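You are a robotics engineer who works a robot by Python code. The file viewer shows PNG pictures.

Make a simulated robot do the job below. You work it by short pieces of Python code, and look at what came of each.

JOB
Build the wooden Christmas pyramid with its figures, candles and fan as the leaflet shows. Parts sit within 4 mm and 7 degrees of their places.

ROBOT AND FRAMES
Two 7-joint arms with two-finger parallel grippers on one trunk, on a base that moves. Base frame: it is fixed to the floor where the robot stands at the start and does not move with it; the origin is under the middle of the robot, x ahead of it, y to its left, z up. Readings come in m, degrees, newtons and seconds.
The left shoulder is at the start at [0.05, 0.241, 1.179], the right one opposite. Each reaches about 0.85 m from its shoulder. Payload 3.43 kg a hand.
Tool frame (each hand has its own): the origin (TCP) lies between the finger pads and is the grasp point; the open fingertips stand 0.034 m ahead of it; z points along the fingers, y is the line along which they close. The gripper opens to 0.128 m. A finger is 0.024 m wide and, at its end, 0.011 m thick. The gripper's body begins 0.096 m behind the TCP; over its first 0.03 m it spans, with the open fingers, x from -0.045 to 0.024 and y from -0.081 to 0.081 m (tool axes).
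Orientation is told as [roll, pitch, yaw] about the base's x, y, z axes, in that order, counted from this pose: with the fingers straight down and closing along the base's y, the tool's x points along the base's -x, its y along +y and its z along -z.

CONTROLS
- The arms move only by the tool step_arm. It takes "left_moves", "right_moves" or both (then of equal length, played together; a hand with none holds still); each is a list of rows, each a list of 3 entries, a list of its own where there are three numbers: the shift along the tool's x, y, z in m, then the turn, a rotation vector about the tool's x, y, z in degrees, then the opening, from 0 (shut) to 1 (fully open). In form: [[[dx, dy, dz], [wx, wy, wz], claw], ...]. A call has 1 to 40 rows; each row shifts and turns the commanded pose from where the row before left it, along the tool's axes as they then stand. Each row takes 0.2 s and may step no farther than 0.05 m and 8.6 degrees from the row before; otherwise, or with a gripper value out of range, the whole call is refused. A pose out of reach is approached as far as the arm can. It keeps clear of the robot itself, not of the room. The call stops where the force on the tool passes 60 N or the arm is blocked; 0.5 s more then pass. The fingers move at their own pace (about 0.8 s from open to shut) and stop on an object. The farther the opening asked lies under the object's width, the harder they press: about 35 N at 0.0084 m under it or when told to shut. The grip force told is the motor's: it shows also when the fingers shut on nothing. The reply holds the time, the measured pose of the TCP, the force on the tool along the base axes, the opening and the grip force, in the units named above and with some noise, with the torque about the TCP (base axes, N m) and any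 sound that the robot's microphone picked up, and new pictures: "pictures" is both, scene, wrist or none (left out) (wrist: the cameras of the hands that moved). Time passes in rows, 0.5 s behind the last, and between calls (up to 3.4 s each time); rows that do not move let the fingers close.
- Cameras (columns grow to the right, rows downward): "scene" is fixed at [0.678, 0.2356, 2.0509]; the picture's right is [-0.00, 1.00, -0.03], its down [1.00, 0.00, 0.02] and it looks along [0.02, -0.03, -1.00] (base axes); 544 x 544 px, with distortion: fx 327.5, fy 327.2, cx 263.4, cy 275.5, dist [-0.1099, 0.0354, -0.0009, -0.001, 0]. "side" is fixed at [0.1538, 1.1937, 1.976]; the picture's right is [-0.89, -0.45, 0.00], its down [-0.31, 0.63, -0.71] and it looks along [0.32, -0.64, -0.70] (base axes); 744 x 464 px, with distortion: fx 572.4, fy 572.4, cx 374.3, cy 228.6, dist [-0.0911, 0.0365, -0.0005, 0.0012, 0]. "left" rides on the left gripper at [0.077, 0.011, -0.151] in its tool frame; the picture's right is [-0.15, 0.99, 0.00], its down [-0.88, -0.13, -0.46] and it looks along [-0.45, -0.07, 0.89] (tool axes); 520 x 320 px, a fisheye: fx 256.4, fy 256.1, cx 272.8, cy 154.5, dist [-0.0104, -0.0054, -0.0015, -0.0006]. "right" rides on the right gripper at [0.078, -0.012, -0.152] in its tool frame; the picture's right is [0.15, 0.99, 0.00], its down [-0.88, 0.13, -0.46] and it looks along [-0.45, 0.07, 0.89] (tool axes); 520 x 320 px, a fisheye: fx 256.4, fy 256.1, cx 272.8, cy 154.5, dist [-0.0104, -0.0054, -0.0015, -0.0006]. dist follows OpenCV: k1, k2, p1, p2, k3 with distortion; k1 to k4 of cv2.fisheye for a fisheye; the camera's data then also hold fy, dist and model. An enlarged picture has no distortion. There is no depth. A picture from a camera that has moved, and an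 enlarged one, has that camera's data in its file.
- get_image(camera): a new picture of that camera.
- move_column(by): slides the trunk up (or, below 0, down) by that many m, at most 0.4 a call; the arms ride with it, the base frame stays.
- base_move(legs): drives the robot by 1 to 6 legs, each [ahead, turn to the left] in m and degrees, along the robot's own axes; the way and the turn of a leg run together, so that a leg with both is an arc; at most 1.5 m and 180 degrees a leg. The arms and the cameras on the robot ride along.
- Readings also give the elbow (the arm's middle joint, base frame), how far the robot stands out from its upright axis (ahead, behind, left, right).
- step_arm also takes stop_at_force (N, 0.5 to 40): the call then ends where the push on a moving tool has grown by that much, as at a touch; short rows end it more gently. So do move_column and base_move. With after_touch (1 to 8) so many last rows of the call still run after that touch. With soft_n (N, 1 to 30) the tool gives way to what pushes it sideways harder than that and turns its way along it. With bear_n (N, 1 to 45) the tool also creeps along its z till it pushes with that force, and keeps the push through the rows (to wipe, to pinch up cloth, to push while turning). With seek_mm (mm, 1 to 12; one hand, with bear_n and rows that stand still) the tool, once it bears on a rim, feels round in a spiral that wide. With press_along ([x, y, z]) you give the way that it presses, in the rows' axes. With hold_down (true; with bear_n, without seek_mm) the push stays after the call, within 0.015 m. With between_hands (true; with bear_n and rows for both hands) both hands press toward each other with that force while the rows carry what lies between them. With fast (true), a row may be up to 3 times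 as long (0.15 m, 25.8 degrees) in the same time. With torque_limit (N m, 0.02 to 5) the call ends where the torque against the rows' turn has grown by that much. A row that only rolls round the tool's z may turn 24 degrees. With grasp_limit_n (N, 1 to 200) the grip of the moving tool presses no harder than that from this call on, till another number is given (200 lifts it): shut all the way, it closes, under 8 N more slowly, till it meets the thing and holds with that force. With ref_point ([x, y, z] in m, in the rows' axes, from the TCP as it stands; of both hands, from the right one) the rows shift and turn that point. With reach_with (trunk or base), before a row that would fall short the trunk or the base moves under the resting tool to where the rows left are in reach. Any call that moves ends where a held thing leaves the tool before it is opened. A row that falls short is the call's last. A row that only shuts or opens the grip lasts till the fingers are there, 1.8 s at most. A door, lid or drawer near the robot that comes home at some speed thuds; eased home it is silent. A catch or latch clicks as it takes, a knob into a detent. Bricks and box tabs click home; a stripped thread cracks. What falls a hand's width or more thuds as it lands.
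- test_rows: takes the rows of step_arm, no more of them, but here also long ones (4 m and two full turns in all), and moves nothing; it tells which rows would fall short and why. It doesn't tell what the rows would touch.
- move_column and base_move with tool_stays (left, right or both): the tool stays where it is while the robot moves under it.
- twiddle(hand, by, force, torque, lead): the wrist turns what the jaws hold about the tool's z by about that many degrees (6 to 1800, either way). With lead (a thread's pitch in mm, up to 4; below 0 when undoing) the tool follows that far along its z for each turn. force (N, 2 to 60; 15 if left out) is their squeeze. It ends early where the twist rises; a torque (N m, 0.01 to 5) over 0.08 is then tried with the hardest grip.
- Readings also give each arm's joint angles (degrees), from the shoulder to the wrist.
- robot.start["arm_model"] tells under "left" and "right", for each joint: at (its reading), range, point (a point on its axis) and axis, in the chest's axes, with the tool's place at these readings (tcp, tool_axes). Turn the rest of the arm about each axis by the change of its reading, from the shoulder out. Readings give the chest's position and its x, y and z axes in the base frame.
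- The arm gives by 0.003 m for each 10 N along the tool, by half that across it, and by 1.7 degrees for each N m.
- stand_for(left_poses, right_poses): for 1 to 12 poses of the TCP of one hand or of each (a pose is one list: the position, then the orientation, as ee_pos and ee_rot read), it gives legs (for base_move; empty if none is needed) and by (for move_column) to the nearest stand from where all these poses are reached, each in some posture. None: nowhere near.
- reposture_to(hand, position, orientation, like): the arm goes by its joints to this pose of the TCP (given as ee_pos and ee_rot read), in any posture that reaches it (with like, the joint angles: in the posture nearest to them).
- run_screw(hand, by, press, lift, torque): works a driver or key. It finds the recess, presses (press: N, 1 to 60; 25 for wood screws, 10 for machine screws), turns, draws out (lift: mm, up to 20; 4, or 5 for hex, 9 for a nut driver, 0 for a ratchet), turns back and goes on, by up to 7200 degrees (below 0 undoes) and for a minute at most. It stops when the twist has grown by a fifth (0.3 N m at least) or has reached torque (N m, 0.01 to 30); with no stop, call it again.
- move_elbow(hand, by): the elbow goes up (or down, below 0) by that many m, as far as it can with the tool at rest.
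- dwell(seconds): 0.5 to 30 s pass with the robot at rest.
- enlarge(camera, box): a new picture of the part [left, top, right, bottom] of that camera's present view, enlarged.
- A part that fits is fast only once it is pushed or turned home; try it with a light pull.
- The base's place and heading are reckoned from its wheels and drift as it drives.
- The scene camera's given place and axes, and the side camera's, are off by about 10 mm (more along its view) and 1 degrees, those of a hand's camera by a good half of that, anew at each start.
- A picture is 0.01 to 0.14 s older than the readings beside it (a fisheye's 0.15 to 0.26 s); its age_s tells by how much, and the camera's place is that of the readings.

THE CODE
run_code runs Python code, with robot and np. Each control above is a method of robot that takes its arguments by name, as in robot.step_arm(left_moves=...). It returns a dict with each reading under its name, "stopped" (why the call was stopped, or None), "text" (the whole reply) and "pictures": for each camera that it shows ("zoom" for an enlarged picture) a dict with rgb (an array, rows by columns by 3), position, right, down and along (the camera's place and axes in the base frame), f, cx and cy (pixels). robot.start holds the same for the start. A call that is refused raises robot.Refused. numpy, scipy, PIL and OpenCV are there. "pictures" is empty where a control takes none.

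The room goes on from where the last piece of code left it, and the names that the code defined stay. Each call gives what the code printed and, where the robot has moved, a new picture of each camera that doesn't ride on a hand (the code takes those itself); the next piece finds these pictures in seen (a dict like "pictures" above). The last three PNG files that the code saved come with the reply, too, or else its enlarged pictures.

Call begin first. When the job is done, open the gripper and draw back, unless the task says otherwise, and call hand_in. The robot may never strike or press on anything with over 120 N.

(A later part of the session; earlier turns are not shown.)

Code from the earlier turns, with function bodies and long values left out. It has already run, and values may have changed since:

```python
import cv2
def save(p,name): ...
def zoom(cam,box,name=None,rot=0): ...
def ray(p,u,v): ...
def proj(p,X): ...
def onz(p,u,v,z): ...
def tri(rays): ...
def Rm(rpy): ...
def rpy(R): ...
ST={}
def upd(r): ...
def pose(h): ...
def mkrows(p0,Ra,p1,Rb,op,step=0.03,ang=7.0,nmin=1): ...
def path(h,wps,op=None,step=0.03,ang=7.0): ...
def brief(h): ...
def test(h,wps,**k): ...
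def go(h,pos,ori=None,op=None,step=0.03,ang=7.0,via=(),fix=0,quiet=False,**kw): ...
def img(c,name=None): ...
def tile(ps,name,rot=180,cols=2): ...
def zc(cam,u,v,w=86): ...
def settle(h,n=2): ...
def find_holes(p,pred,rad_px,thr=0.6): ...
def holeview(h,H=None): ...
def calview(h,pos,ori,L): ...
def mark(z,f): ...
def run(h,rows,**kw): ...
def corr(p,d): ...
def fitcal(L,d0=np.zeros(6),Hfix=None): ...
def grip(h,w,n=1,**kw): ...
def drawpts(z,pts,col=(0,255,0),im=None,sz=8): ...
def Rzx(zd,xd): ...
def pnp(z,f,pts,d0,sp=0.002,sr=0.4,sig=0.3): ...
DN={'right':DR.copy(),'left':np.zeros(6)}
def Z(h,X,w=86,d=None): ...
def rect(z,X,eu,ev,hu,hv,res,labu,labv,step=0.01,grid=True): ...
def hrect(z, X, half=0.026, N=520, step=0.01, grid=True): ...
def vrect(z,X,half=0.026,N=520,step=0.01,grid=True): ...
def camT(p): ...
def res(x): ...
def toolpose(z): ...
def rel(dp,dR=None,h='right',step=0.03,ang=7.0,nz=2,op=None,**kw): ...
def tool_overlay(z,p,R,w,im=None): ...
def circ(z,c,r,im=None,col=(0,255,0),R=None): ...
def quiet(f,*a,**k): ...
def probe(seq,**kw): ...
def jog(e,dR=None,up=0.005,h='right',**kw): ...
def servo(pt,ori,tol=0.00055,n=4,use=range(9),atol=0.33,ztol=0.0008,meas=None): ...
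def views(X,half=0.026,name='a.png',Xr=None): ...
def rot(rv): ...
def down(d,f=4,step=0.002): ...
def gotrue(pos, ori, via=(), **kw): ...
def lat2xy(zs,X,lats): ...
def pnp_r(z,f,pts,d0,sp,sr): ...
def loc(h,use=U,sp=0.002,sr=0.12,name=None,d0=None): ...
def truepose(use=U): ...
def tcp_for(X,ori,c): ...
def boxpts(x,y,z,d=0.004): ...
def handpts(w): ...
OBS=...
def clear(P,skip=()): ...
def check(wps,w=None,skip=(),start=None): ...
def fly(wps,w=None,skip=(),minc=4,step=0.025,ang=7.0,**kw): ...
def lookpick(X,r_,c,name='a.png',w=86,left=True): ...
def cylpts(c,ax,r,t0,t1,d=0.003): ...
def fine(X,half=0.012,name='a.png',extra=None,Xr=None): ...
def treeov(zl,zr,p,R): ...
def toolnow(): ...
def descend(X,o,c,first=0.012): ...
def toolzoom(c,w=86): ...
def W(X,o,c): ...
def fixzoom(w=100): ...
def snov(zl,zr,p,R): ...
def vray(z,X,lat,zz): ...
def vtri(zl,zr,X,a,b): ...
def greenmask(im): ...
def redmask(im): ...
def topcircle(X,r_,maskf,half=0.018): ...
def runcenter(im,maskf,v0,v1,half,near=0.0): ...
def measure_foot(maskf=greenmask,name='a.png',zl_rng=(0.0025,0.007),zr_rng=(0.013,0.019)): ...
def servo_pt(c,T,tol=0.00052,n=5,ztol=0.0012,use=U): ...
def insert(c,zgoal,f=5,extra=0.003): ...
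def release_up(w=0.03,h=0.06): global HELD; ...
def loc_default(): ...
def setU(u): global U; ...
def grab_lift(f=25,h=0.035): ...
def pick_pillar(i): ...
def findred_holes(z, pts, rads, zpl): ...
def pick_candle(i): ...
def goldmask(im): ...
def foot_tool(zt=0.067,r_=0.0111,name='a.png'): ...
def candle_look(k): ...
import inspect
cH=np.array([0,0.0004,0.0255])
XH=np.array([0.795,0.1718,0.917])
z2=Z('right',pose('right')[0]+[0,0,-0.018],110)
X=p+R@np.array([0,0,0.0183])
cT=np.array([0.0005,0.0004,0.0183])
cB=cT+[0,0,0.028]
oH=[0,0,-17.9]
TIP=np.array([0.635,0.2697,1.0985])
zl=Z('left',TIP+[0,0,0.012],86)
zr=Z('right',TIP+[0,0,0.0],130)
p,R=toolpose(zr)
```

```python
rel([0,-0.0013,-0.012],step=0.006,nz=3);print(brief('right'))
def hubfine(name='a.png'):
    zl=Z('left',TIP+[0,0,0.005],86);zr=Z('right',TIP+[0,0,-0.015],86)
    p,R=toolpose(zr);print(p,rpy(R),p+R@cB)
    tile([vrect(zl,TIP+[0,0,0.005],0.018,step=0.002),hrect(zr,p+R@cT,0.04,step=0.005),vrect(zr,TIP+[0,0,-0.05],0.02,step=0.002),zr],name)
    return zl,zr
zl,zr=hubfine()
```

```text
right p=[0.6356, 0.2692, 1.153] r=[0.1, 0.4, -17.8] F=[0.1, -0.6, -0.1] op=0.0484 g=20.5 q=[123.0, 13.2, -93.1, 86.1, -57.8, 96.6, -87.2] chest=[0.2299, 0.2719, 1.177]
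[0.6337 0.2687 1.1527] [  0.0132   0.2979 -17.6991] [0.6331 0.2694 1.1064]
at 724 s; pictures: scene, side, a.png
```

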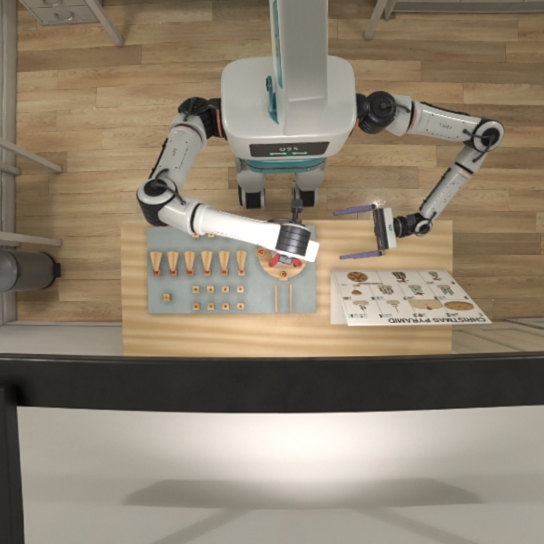

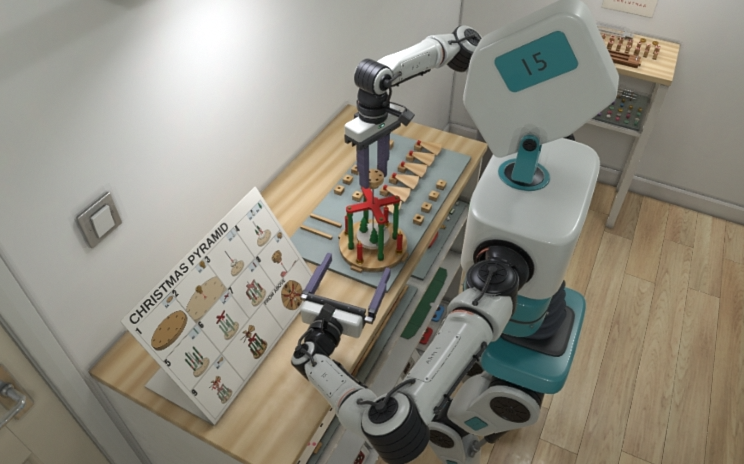

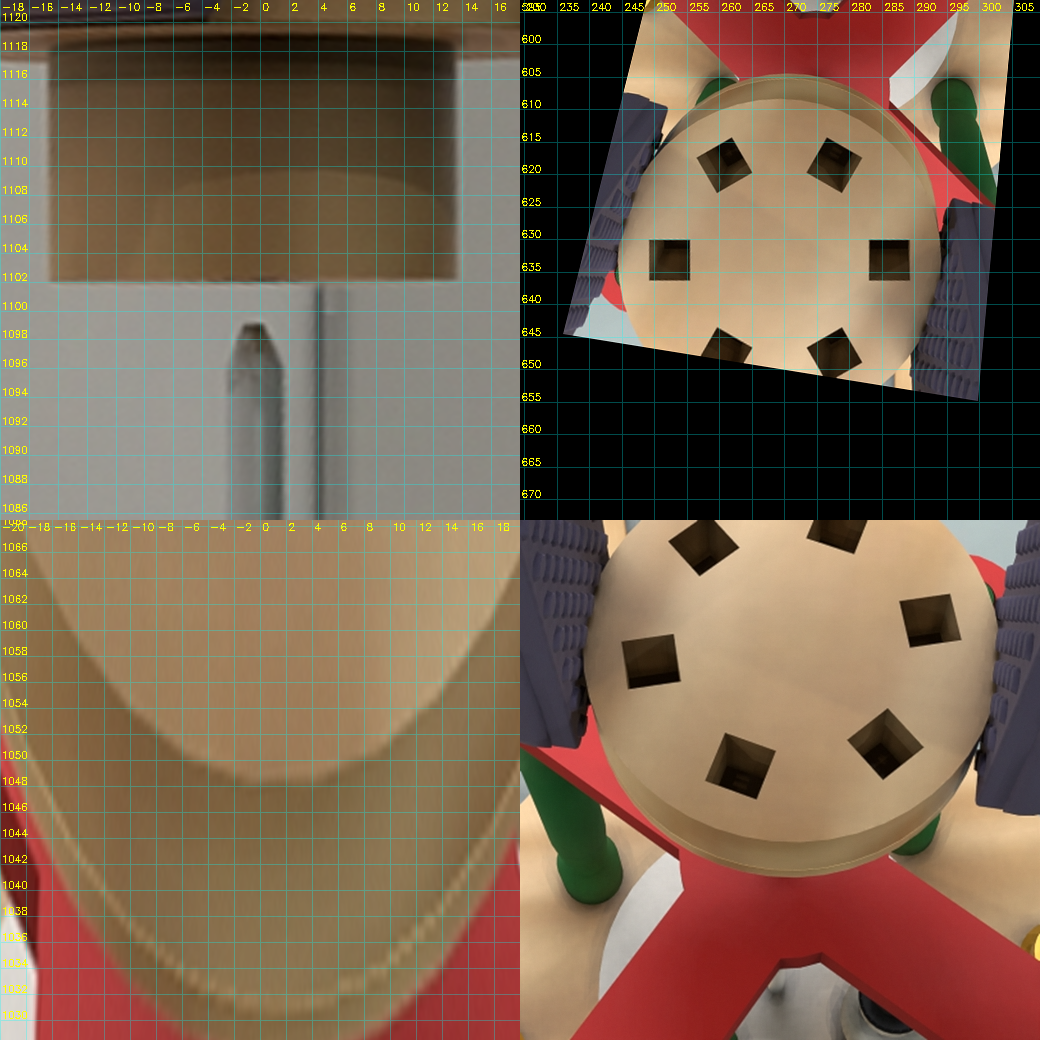

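```python
r=down(0.032,f=4,step=0.0015)
zl=Z('left',TIP+[0,0,-0.01],86)
tile([vrect(zl,TIP+[0,0,-0.01],0.04,step=0.005)],'a.png',cols=1)
```

```text
>> stopped in row 14 (right hand): the force on the tool changed by as much as was asked; the commanded pose now lies on the row's line, as far along as the tool got
STOPPED stopped in row 14 (right hand): the force on the tool changed by as much as was asked; the commanded pose now lies on the row's line, as far along as the tool got
right p=[0.6348, 0.2703, 1.1331] r=[0.1, 0.4, -17.8] F=[0.4, -0.5, 0.0] op=0.0484 g=20.7 q=[121.4, 13.7, -93.9, 88.4, -59.2, 94.5, -86.3] chest=[0.2299, 0.2719, 1.177] [-0.01, 0.0, 0.01]
at 728 s; pictures: scene, side, a.png
```

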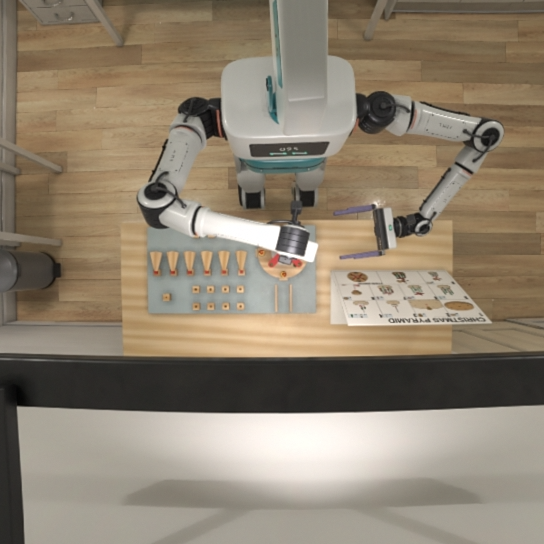

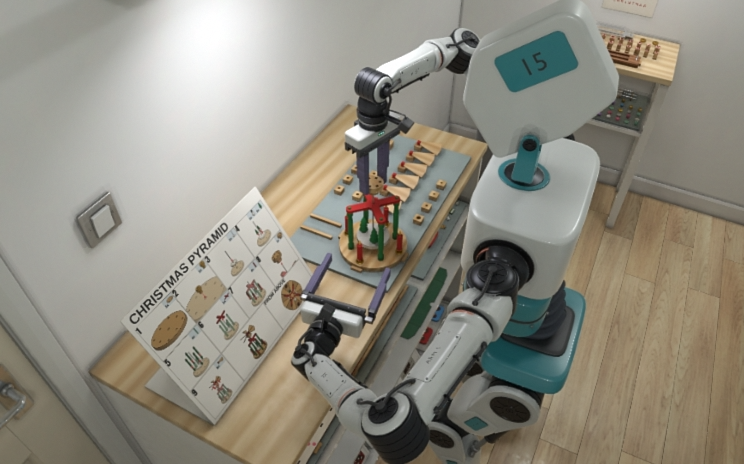

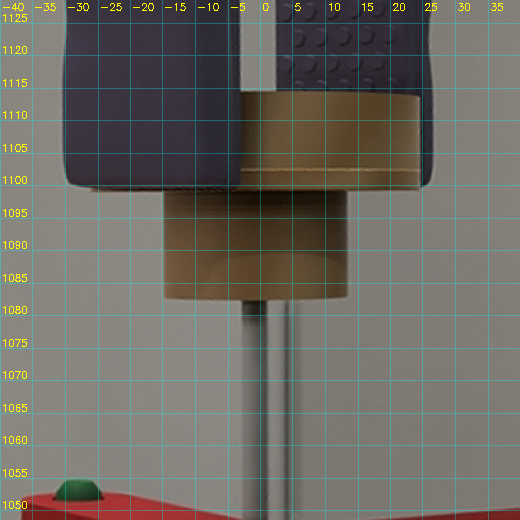

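```python
grip('right',0.052);grip('right',0.064);HELD=None
rel([0,0,0.04],step=0.008,nz=2);print(brief('right'))
OBS['hubon']=(0.635,0.2697,0.0255,1.083,1.1145)
HT=np.array([0.635,0.2697,1.114])
zl=Z('left',TIP+[0,0,-0.01],86);zr=Z('right',HT,110)
tile([vrect(zl,TIP+[0,0,-0.01],0.04,step=0.005),hrect(zr,HT+[0,0,0.002],0.035,step=0.005)],'a.png')
```

```text
right p=[0.6346, 0.2681, 1.1718] r=[0.0, 0.4, -17.8] F=[-0.1, 0.2, 0.5] op=0.0643 g=0.2 q=[124.1, 12.6, -91.4, 83.3, -57.0, 99.5, -88.0] chest=[0.2299, 0.2719, 1.177]
at 732 s; pictures: scene, side, a.png
```

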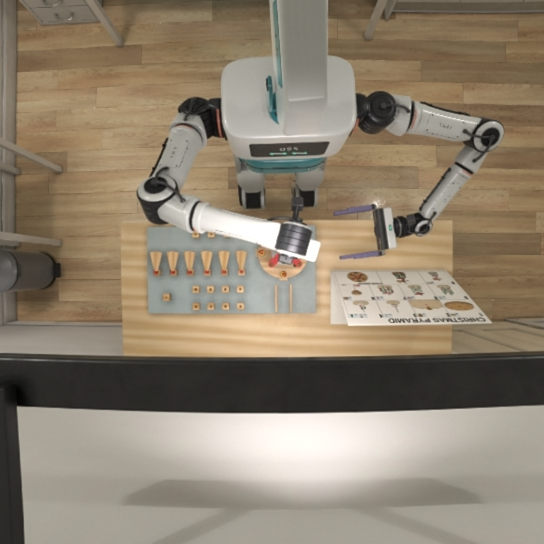

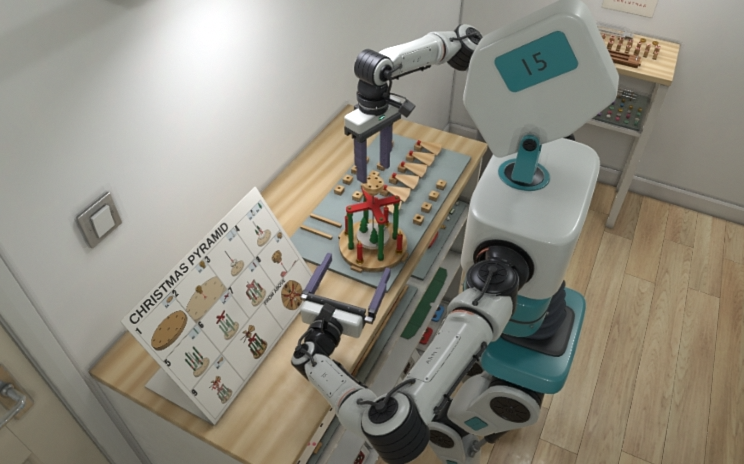

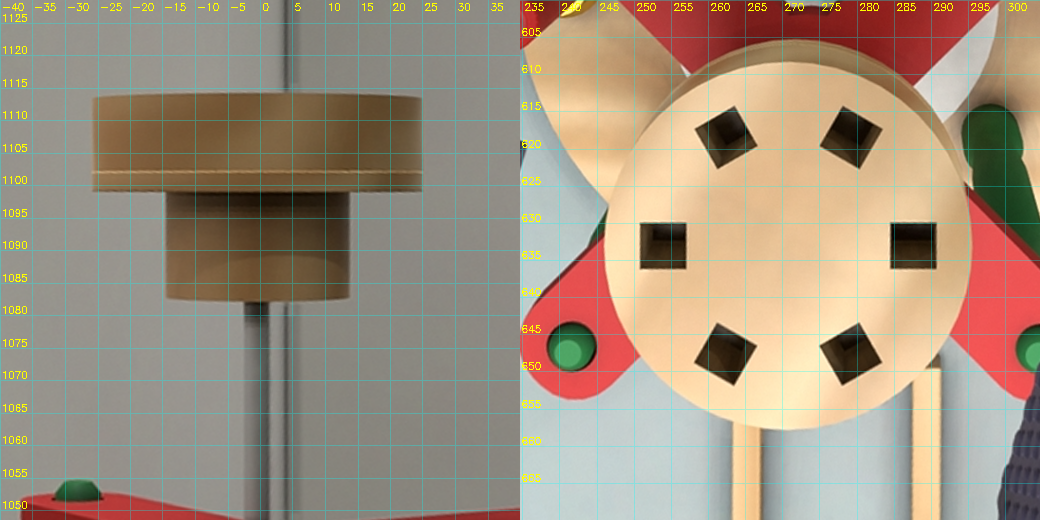

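```python
HC=np.array([0.635,0.2697,1.1135])
def tst(wps):
    return robot.test_rows(right_moves=path('right',wps,None,1.0,60)[0])['text'][:300]
base=[([0.66,0.15,1.19],[0,0,-17.8]),([0.70,0.05,1.10],[0,0,-90]),([0.70,0.05,1.05],[0,0,-180])]
print(tst(base+[([0.70,0.1225,0.945],[0,0,-180]),([0.70,-0.18,0.945],[0,0,-180])]))
for d in (30,-30,-90,-150,-210,-270):
    X=HC+0.017*np.array([np.cos(np.radians(d)),np.sin(np.radians(d)),0])
    mid=(d-180)/2
    print(d,tst(base+[([0.68,0.1,1.19],[0,0,mid]),(X+[0,0,0.075],[0,0,d]),(X+[0,0,0.04],[0,0,d])]))
fly([([0.635,0.27,1.19],[0,0,-17.8]),([0.66,0.13,1.19],[0,0,-30]),([0.68,0.03,1.08],[0,0,-90]),([0.675,0.05,0.985],[0,0,-90])],w=0.1)
z1=Z('right',[0.675,0.0623,0.912],130);z1b=Z('right',[0.695,0.0623,0.912],60)
z1c=Z('right',[0.675,-0.06,0.912],110)
tile([hrect(z1,[0.67,0.0623,0.912],0.05),z1,z1b,z1c],'a.png')
```

```text
every row is in reach
30 every row is in reach
-30 every row is in reach
-90 every row is in reach
-150 every row is in reach
-210 every row is in reach
-270 every row is in reach
clear [(np.float64(32.3), 'hubon'), (np.float64(41.0), 'hubon'), (np.float64(78.3), 'hubon'), (np.float64(25.5), 'bb1')]
right p=[0.6759, 0.0515, 0.987] r=[-0.1, -0.2, -89.7] F=[0.9, -0.3, -0.2] op=0.1 g=0.1 q=[114.5, 48.3, -112.9, 106.8, -75.7, 81.9, -34.9] chest=[0.2299, 0.2719, 1.1769]
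at 737 s; pictures: scene, side, a.png
```

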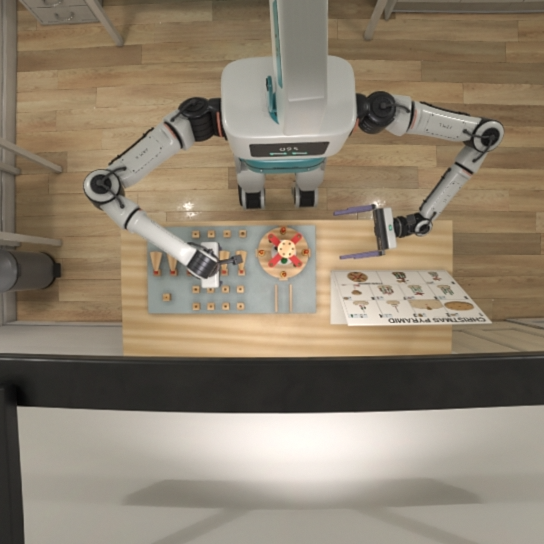

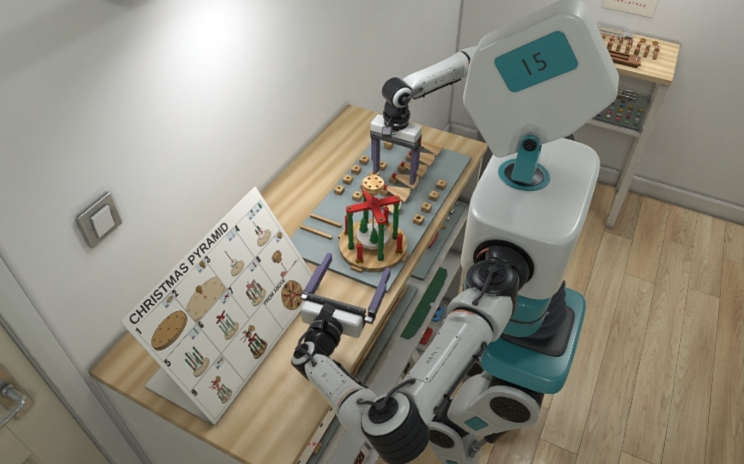

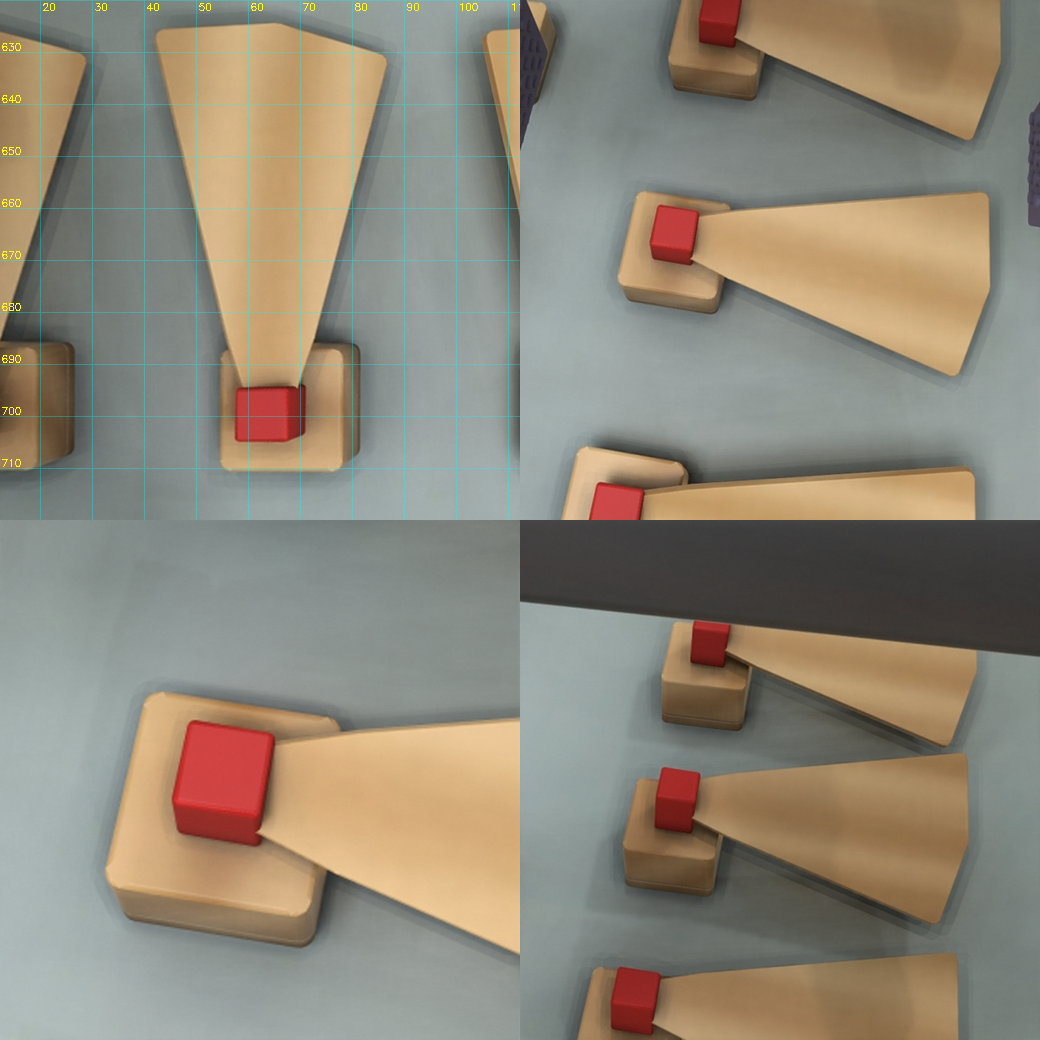

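```python
zA=z1
fly([([0.69,0.0623,1.0],[0,0,-135]),([0.705,0.0623,0.985],[0,0,-180])],w=0.06)
zB=Z('right',[0.67,0.0623,0.912],100);zB2=Z('right',[0.695,0.0623,0.912],60)
p,R=toolpose(zB);print(p,rpy(R))
tile([hrect(zB,[0.67,0.0623,0.912],0.05),zB,zB2,hrect(zB2,[0.70,0.0623,0.918],0.015,step=0.002)],'a.png')
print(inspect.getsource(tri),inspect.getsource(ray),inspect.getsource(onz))
```

```text
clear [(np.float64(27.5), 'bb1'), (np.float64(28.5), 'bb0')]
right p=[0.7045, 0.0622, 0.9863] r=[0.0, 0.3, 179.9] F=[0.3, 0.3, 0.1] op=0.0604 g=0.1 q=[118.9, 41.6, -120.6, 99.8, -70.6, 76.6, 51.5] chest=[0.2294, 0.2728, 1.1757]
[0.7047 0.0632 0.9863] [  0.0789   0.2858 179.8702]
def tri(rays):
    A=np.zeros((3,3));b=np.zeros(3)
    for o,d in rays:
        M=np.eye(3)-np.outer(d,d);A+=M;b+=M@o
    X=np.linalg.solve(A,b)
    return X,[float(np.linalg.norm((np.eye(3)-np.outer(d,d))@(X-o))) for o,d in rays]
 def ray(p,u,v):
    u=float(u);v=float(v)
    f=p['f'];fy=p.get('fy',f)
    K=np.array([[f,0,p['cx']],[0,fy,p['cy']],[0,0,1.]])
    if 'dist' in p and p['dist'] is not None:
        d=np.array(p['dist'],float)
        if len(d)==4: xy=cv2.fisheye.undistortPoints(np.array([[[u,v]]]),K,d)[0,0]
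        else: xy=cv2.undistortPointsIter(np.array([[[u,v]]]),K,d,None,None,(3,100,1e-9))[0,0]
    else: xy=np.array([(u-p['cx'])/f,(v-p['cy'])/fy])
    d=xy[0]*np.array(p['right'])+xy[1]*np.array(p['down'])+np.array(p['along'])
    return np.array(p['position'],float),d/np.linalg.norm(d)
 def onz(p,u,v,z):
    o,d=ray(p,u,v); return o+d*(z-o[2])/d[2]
at 741 s; pictures: scene, side, a.png
```

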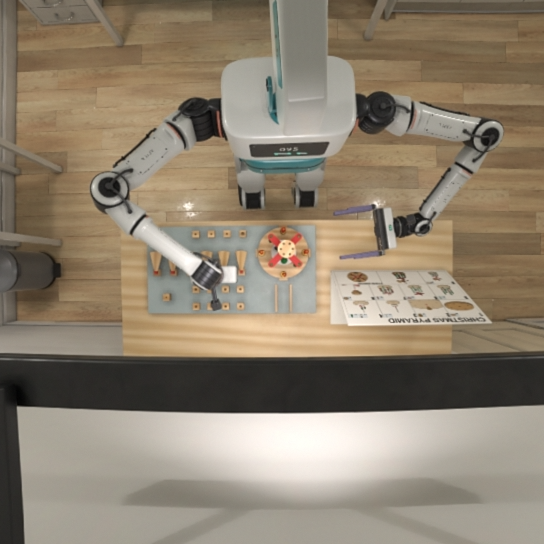

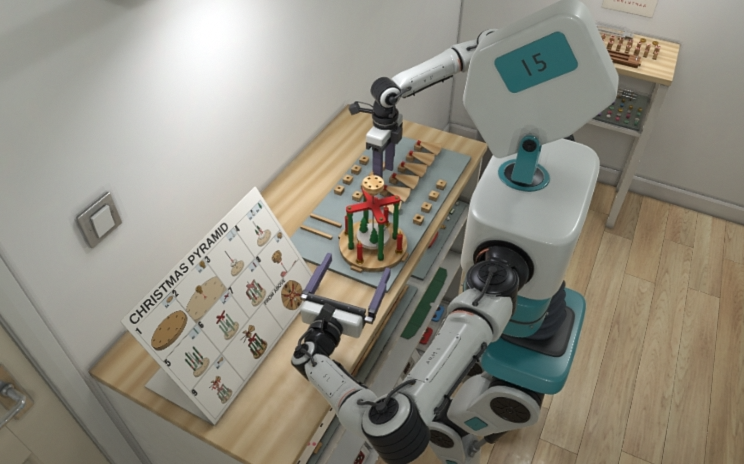

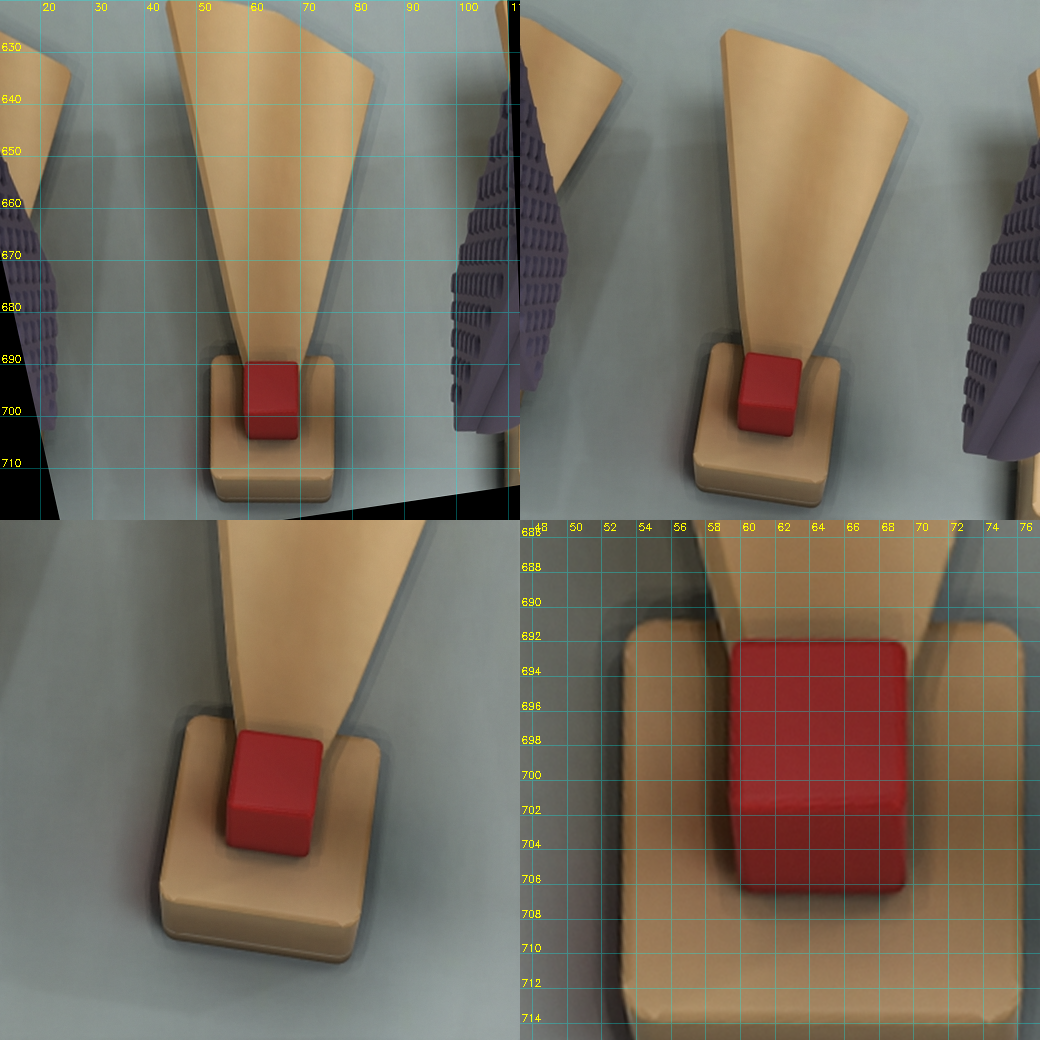

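```python
def hp(px,X=(0.67,0.0623,0.912),half=0.05):
    r=2*half/520;return np.array([X[0]+(px[1]-260)*r,X[1]+(px[0]-260)*r,X[2]])
def rr(z,P):
    d=P-z['position'];return z['position'],d/np.linalg.norm(d)
for n,a,b in (('tip-y',(157,31),(168,-3)),('mid',(275,23),(272,10)),('tip+y',(387,58),(374,72)),('top',(262.5,414),(271,388)),('blk bottom +y,+x',(305,432),(298,439)),('holder +x+y',(343,468),(334,478))):
    print(n,tri([rr(zA,hp(a)),rr(zB,hp(b))]))
print(zA['position'],zB['position'])
```

```text
tip-y (array([0.6279, 0.0463, 0.9231]), [0.000524233500755172, 0.000524233500755245])
mid (array([0.6247, 0.0653, 0.9151]), [0.0007815284893784665, 0.0007815284893784571])
tip+y (array([0.6297, 0.0851, 0.9054]), [0.0004730912616837127, 0.0004730912616836423])
top (array([0.6982, 0.065 , 0.9207]), [0.00042128883283681874, 0.00042128883283686693])
blk bottom +y,+x (array([0.7035, 0.0699, 0.9088]), [0.0002808035660190606, 0.0002808035660189754])
holder +x+y (array([0.7107, 0.077 , 0.9075]), [0.00032032462922894605, 0.00032032462922895776])
[0.6699 0.1275 1.1285] [0.7797 0.0697 1.1299]
at 741 s; pictures: none, as the robot has not moved
```

```python
pl,Rl=pose('left')
print(robot.test_rows(left_moves=path('left',[(pl+[0,0.01,0.135],Rl)],None,1.0,60)[0])['text'])
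go('left',pl+[0,0.01,0.135],Rl,step=0.02);settle('left',2)
print(brief('right'))
def trect(z,c,half=0.015,step=0.002,N=520,grid=True):
    p,R=toolpose(z);c=np.array(c,float)
    return rect(z,p+R@c,-R[:,1],R[:,0],half,half,2*half/N,(-c[1],1),(c[0],1),step,grid)
def ZT(c,w=54):
    q=corr(img('right'),DN['right']);p,R=toolpose(q);uv=proj(q,p+R@np.array(c))[0]
    return corr(zc('right',*uv,w),DN['right'])
BL=[np.array([0.6982,0.065+0.0602*(1-i),0.9207]) for i in range(6)]
for i in range(6):
    del OBS['b%d'%i],OBS['bb%d'%i]
def bladeobs(name,B,d):
    # B: block top centre, d: direction of the vane in degrees
    e=np.array([np.cos(np.radians(d)),np.sin(np.radians(d))]);t=np.array([-e[1],e[0]])
    OBS[name]=(B[0],B[1],0.006,B[2]-0.012,B[2])
    for k,s in enumerate((0.014,0.026,0.042,0.06)):
        h=0.0053+0.253*(s-0.005);q=B[:2]+e*s
        OBS[name+'v%d'%k]=(q[0],q[1],h+0.001,B[2]-0.0073-0.423*h*1.2,B[2]-0.0047+0.423*h*1.2)
def bladedel(name):
    for k in [k for k in OBS if k==name or k.startswith(name+'v')]: del OBS[k]
for i in range(6): bladeobs('B%d'%i,BL[i],180)
oP=[0,0,-180];cF=np.array([-0.007,0.0004,0.0345])
fly([W(BL[0]+[0,0,0.03],oP,cF),W(BL[0]+[0,0,0.008],oP,cF)],w=0.018)
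z=ZT(cF+[0,0,0.008]);zl=Z('left',HC,86)
tile([trect(z,cF+[0,0,0.008]),z,zl['rgb'],vrect(zl,HC,0.04)],'a.png')
```

```text
every row is in reach
left p=[0.5827, 0.4797, 1.149] r=[108.4, 89.9, -154.3] F=[1.0, -0.2, -0.2] op=0.128 g=0.0 q=[94.1, 92.3, -99.3, 119.2, 0.3, 56.9, -95.3] chest=[0.2294, 0.2728, 1.1757]
right p=[0.7045, 0.0622, 0.9863] r=[0.0, 0.3, 179.9] F=[1.4, 0.5, 0.1] op=0.0604 g=0.0 q=[118.9, 41.6, -120.6, 99.8, -70.6, 76.6, 51.5] chest=[0.2294, 0.2728, 1.1757]
clear [(np.float64(30.3), 'B1'), (np.float64(13.1), 'x6-1')]
right p=[0.7038, 0.1256, 0.9642] r=[0.1, 0.2, 179.9] F=[-0.5, -0.2, -0.6] op=0.0182 g=0.1 q=[114.9, 31.8, -119.5, 98.1, -70.7, 72.4, 59.1] chest=[0.229, 0.2728, 1.1773]
at 745 s; pictures: scene, side, a.png
```

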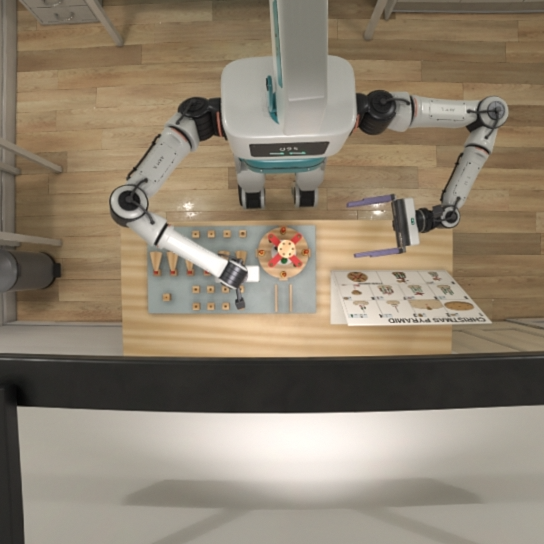

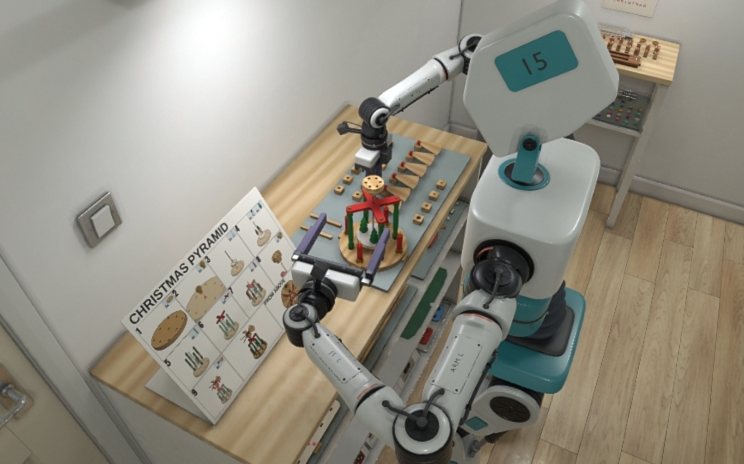

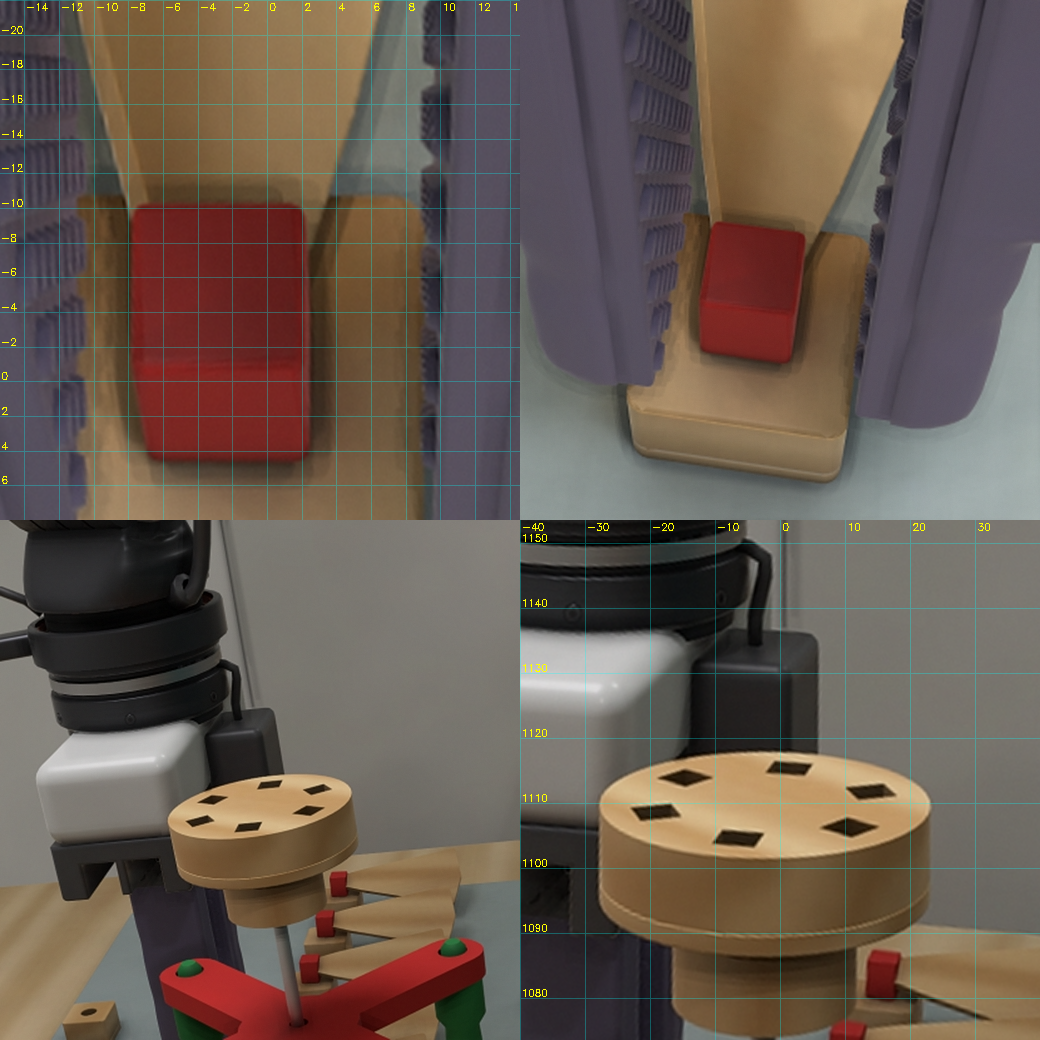

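```python
def blockpos(dz,name=None,c0=cF):
    # dz: block top below the fingertips (m). returns a,b (mm) of the top's centre, yaw err (deg)
    c=c0+[0,0,dz];z=ZT(c);im=trect(z,c,grid=False).astype(float);res=30/520
    s=im[...,0]/(im[...,1]+im[...,2]+12)
    m=(s>1.35).astype(np.uint8);n,lab,st,ce=cv2.connectedComponentsWithStats(m)
    k=1+np.argmax(st[1:,4]/(1+((ce[1:]-[260,300])**2).sum(1)/8000));m=lab==k
    x,y,w,h=st[k,:4]
    rows=np.arange(y+20,y+150);L=np.array([np.where(m[r])[0].min() for r in rows]);Rr=np.array([np.where(m[r])[0].max()+1 for r in rows])
    l,r=np.median(L),np.median(Rr);cols=np.arange(int(l)+30,int(r)-25)
    T=np.array([np.where(m[:,q])[0].min() for q in cols]);B=np.array([np.where(m[:,q])[0].max()+1 for q in cols])
    A=lambda v:c[0]*1000+(v-260)*res;Bq=lambda u:-c[1]*1000+(u-260)*res
    yaw=np.degrees([np.polyfit(rows,L,1)[0],-np.polyfit(cols,T,1)[0],-np.polyfit(cols,B,1)[0]])
    a=A(np.median(T))+5.0;b=Bq((l+r)/2)
    print(f'block a={a:.2f} b={b:.2f} width={(r-l)*res:.2f} len={(np.median(B)-np.median(T))*res:.2f} yaw={yaw.round(1)}')
    if name: tile([trect(z,c),z],name)
    return a,b,z
def tmove(da,db,dzup=0,dyaw=0,**kw):
    p,R=pose('right');d=R[:,0]*da/1000-R[:,1]*db/1000;d[2]=dzup/1000
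    return rel(d,rot([0,0,dyaw]) if dyaw else None,**{**dict(nz=3,step=0.004),**kw})
def meanp(n=5):
    P=[]
    for i in range(n): settle('right',1);P.append(pose('right')[0])
    return np.mean(P,0),np.std(P,0)
a,b,_=blockpos(0.008)
tmove(a+7,b+0.4)
a,b,_=blockpos(0.008,'a.png')
p0,s0=meanp();print(p0,s0)
grip('right',0.002,2);print(brief('right'))
r=down(0.014,f=2,step=0.001)
p1,s1=meanp();print(p1,s1,p0-p1)
```

```text
block a=-5.12 b=-2.77 width=9.81 len=14.48 yaw=[0.5 0.1 0.2]
block a=-8.46 b=0.64 width=9.81 len=14.71 yaw=[ 0.6  0.1 -0.3]
[0.7077 0.1221 0.9625] [0. 0. 0.]
right p=[0.7077, 0.1221, 0.9625] r=[0.1, 0.2, 179.9] F=[-0.2, 0.2, -0.5] op=0.0 g=27.6 q=[114.7, 32.0, -119.6, 97.5, -70.8, 72.5, 58.4] chest=[0.229, 0.2728, 1.1773]
   >> stopped in row 12 (right hand): the force on the tool changed by as much as was asked; the commanded pose now lies on the row's line, as far along as the tool got
STOPPED stopped in row 12 (right hand): the force on the tool changed by as much as was asked; the commanded pose now lies on the row's line, as far along as the tool got
right p=[0.7076, 0.1235, 0.9547] r=[0.1, 0.2, 179.9] F=[0.3, 0.0, -0.3] op=0.0 g=27.2 q=[113.8, 31.8, -119.9, 97.4, -71.5, 71.7, 58.5] chest=[0.229, 0.2728, 1.1773] [0.0, 0.0, -0.04]
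[0.7076 0.1234 0.9547] [0. 0. 0.] [ 0.0001 -0.0013  0.0078]
at 755 s; pictures: scene, side, a.png
```

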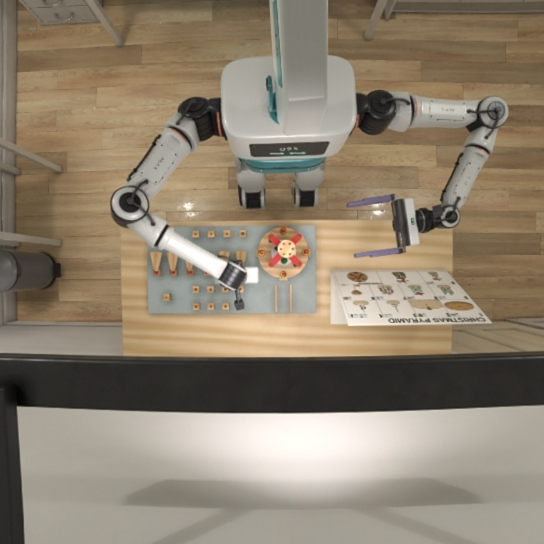

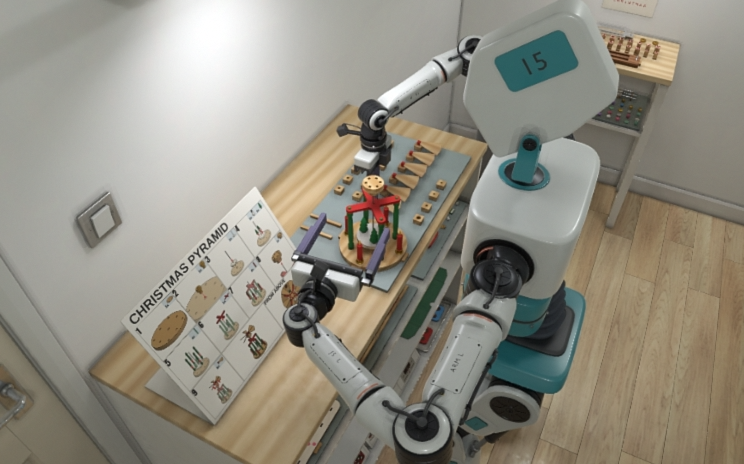

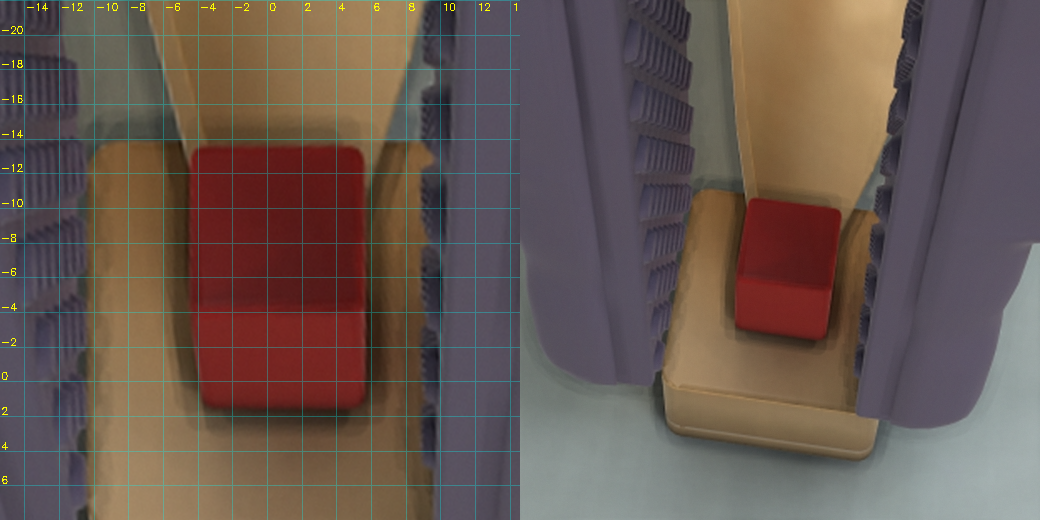

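```python
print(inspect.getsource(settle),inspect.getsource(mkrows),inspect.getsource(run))
def creep(fmax=1.5,n=5,d=0.001):
    for i in range(n):
        rel([0,0,-d],nz=0);r=settle('right',4)
        F=np.array(ST['right_wrist_force']) if 'right_wrist_force' in ST else None
        print(brief('right')[:90])
        if abs(F[2])>fmax: break
    return pose('right')[0],F
print([k for k in ST.keys() if 'right' in k])
```

```text
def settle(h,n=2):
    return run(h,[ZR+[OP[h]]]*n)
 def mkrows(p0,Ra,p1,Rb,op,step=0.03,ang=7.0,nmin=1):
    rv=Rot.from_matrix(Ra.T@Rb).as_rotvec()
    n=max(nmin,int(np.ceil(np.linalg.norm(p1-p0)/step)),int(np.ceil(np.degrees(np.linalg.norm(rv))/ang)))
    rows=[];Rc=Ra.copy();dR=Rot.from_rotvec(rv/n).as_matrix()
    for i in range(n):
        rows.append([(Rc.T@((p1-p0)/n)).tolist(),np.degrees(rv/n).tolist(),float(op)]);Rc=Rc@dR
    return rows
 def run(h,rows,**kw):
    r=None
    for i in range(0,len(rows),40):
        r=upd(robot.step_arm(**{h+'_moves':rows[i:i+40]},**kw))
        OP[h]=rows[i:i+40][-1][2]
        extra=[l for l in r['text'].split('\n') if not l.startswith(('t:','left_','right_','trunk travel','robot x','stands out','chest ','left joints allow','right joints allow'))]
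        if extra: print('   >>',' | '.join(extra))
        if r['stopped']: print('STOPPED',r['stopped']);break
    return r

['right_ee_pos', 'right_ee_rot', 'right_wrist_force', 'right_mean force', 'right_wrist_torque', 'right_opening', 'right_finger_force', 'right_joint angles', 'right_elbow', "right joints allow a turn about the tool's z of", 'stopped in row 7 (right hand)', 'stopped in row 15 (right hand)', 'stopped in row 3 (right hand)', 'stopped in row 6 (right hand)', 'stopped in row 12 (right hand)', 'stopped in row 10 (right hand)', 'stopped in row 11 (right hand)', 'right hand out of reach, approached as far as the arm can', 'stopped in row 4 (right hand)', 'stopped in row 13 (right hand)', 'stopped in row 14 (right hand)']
at 755 s; pictures: none, as the robot has not moved
```

```python
def creep(fmax=1.2,n=5,d=0.001):
    for i in range(n):
        rel([0,0,-d],nz=0);r=settle('right',4)
        F=np.array(ST['right_mean force'])
        print(pose('right')[0],F)
        if abs(F[2])>fmax: break
    return pose('right')[0],F
pc,F=creep()
rel([0,0,0.003],nz=3);print(brief('right'))
grip('right',0.018,2)
a,b,z=blockpos(0.003,'a.png')
```

```text
[0.7076 0.1229 0.9546] [1.56 0.81 2.35]
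right p=[0.7072, 0.1218, 0.9559] r=[0.0, -0.1, 179.9] F=[-0.9, 0.3, 0.3] op=0.0 g=26.6 q=[113.8, 32.0, -119.7, 97.2, -71.1, 72.1, 58.1] chest=[0.229, 0.2728, 1.1773]
block a=-9.15 b=0.61 width=9.87 len=14.94 yaw=[ 0.6  0.1 -0.5]
at 758 s; pictures: scene, side, a.png
```

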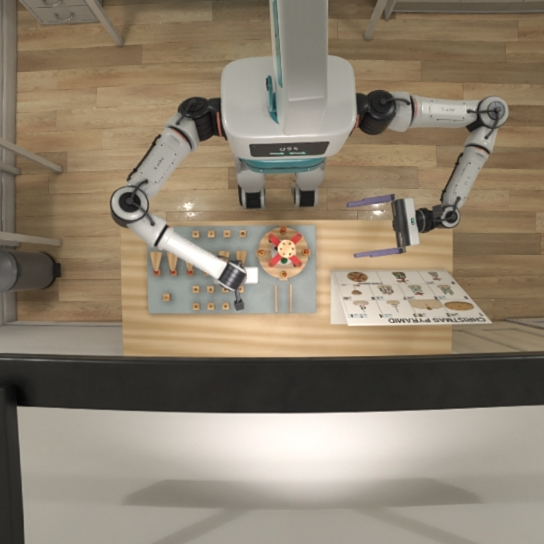

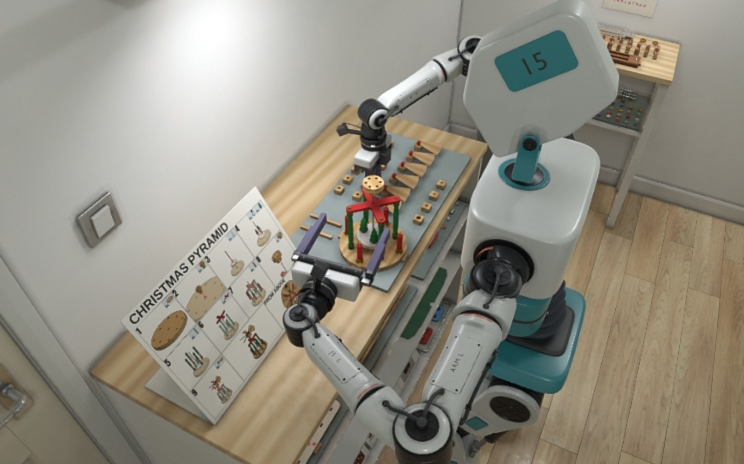

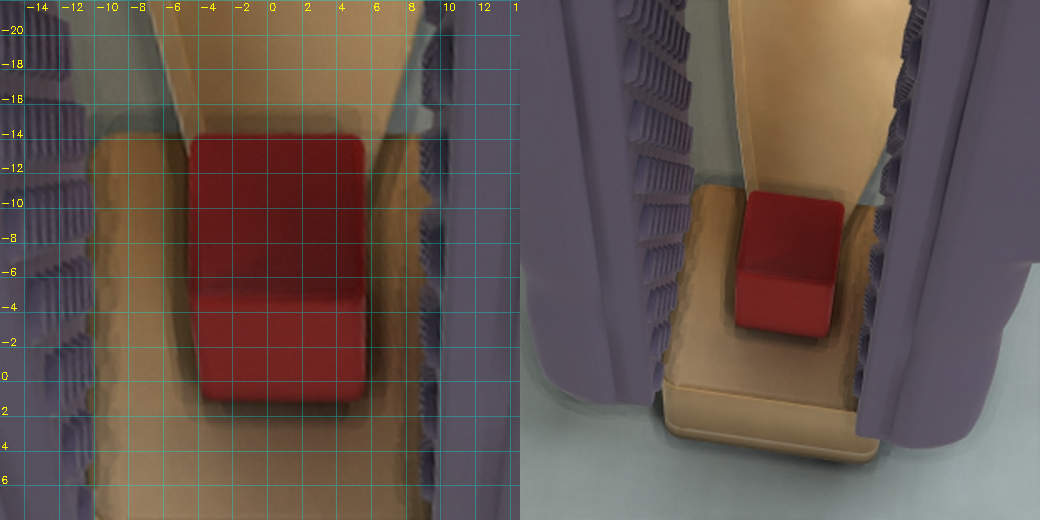

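```python
zc0=0.9547
tmove(-1.3,0.9)
dz=pose('right')[0][2]-zc0;print(dz);a,b,z=blockpos(dz)
r=rel([0,0,-dz-0.0055],step=0.002,nz=0,stop_at_force=3);settle('right',3)
dz=pose('right')[0][2]-zc0;print(dz,brief('right'));a,b,z=blockpos(dz,'a.png')
```

```text
0.0020000000000000018
block a=-7.65 b=-0.43 width=9.87 len=14.83 yaw=[ 0.6 -0.1 -0.1]
-0.005199999999999982 right p=[0.7068, 0.1225, 0.9495] r=[0.0, -0.1, 179.9] F=[-0.2, 0.4, 0.7] op=0.018 g=0.0 q=[113.1, 31.8, -120.0, 97.4, -71.7, 71.4, 58.6] chest=[0.229, 0.2728, 1.1773]
block a=-7.88 b=-0.43 width=9.87 len=9.87 yaw=[ 0.4 -0.2  1.2]
at 760 s; pictures: scene, side, a.png
```

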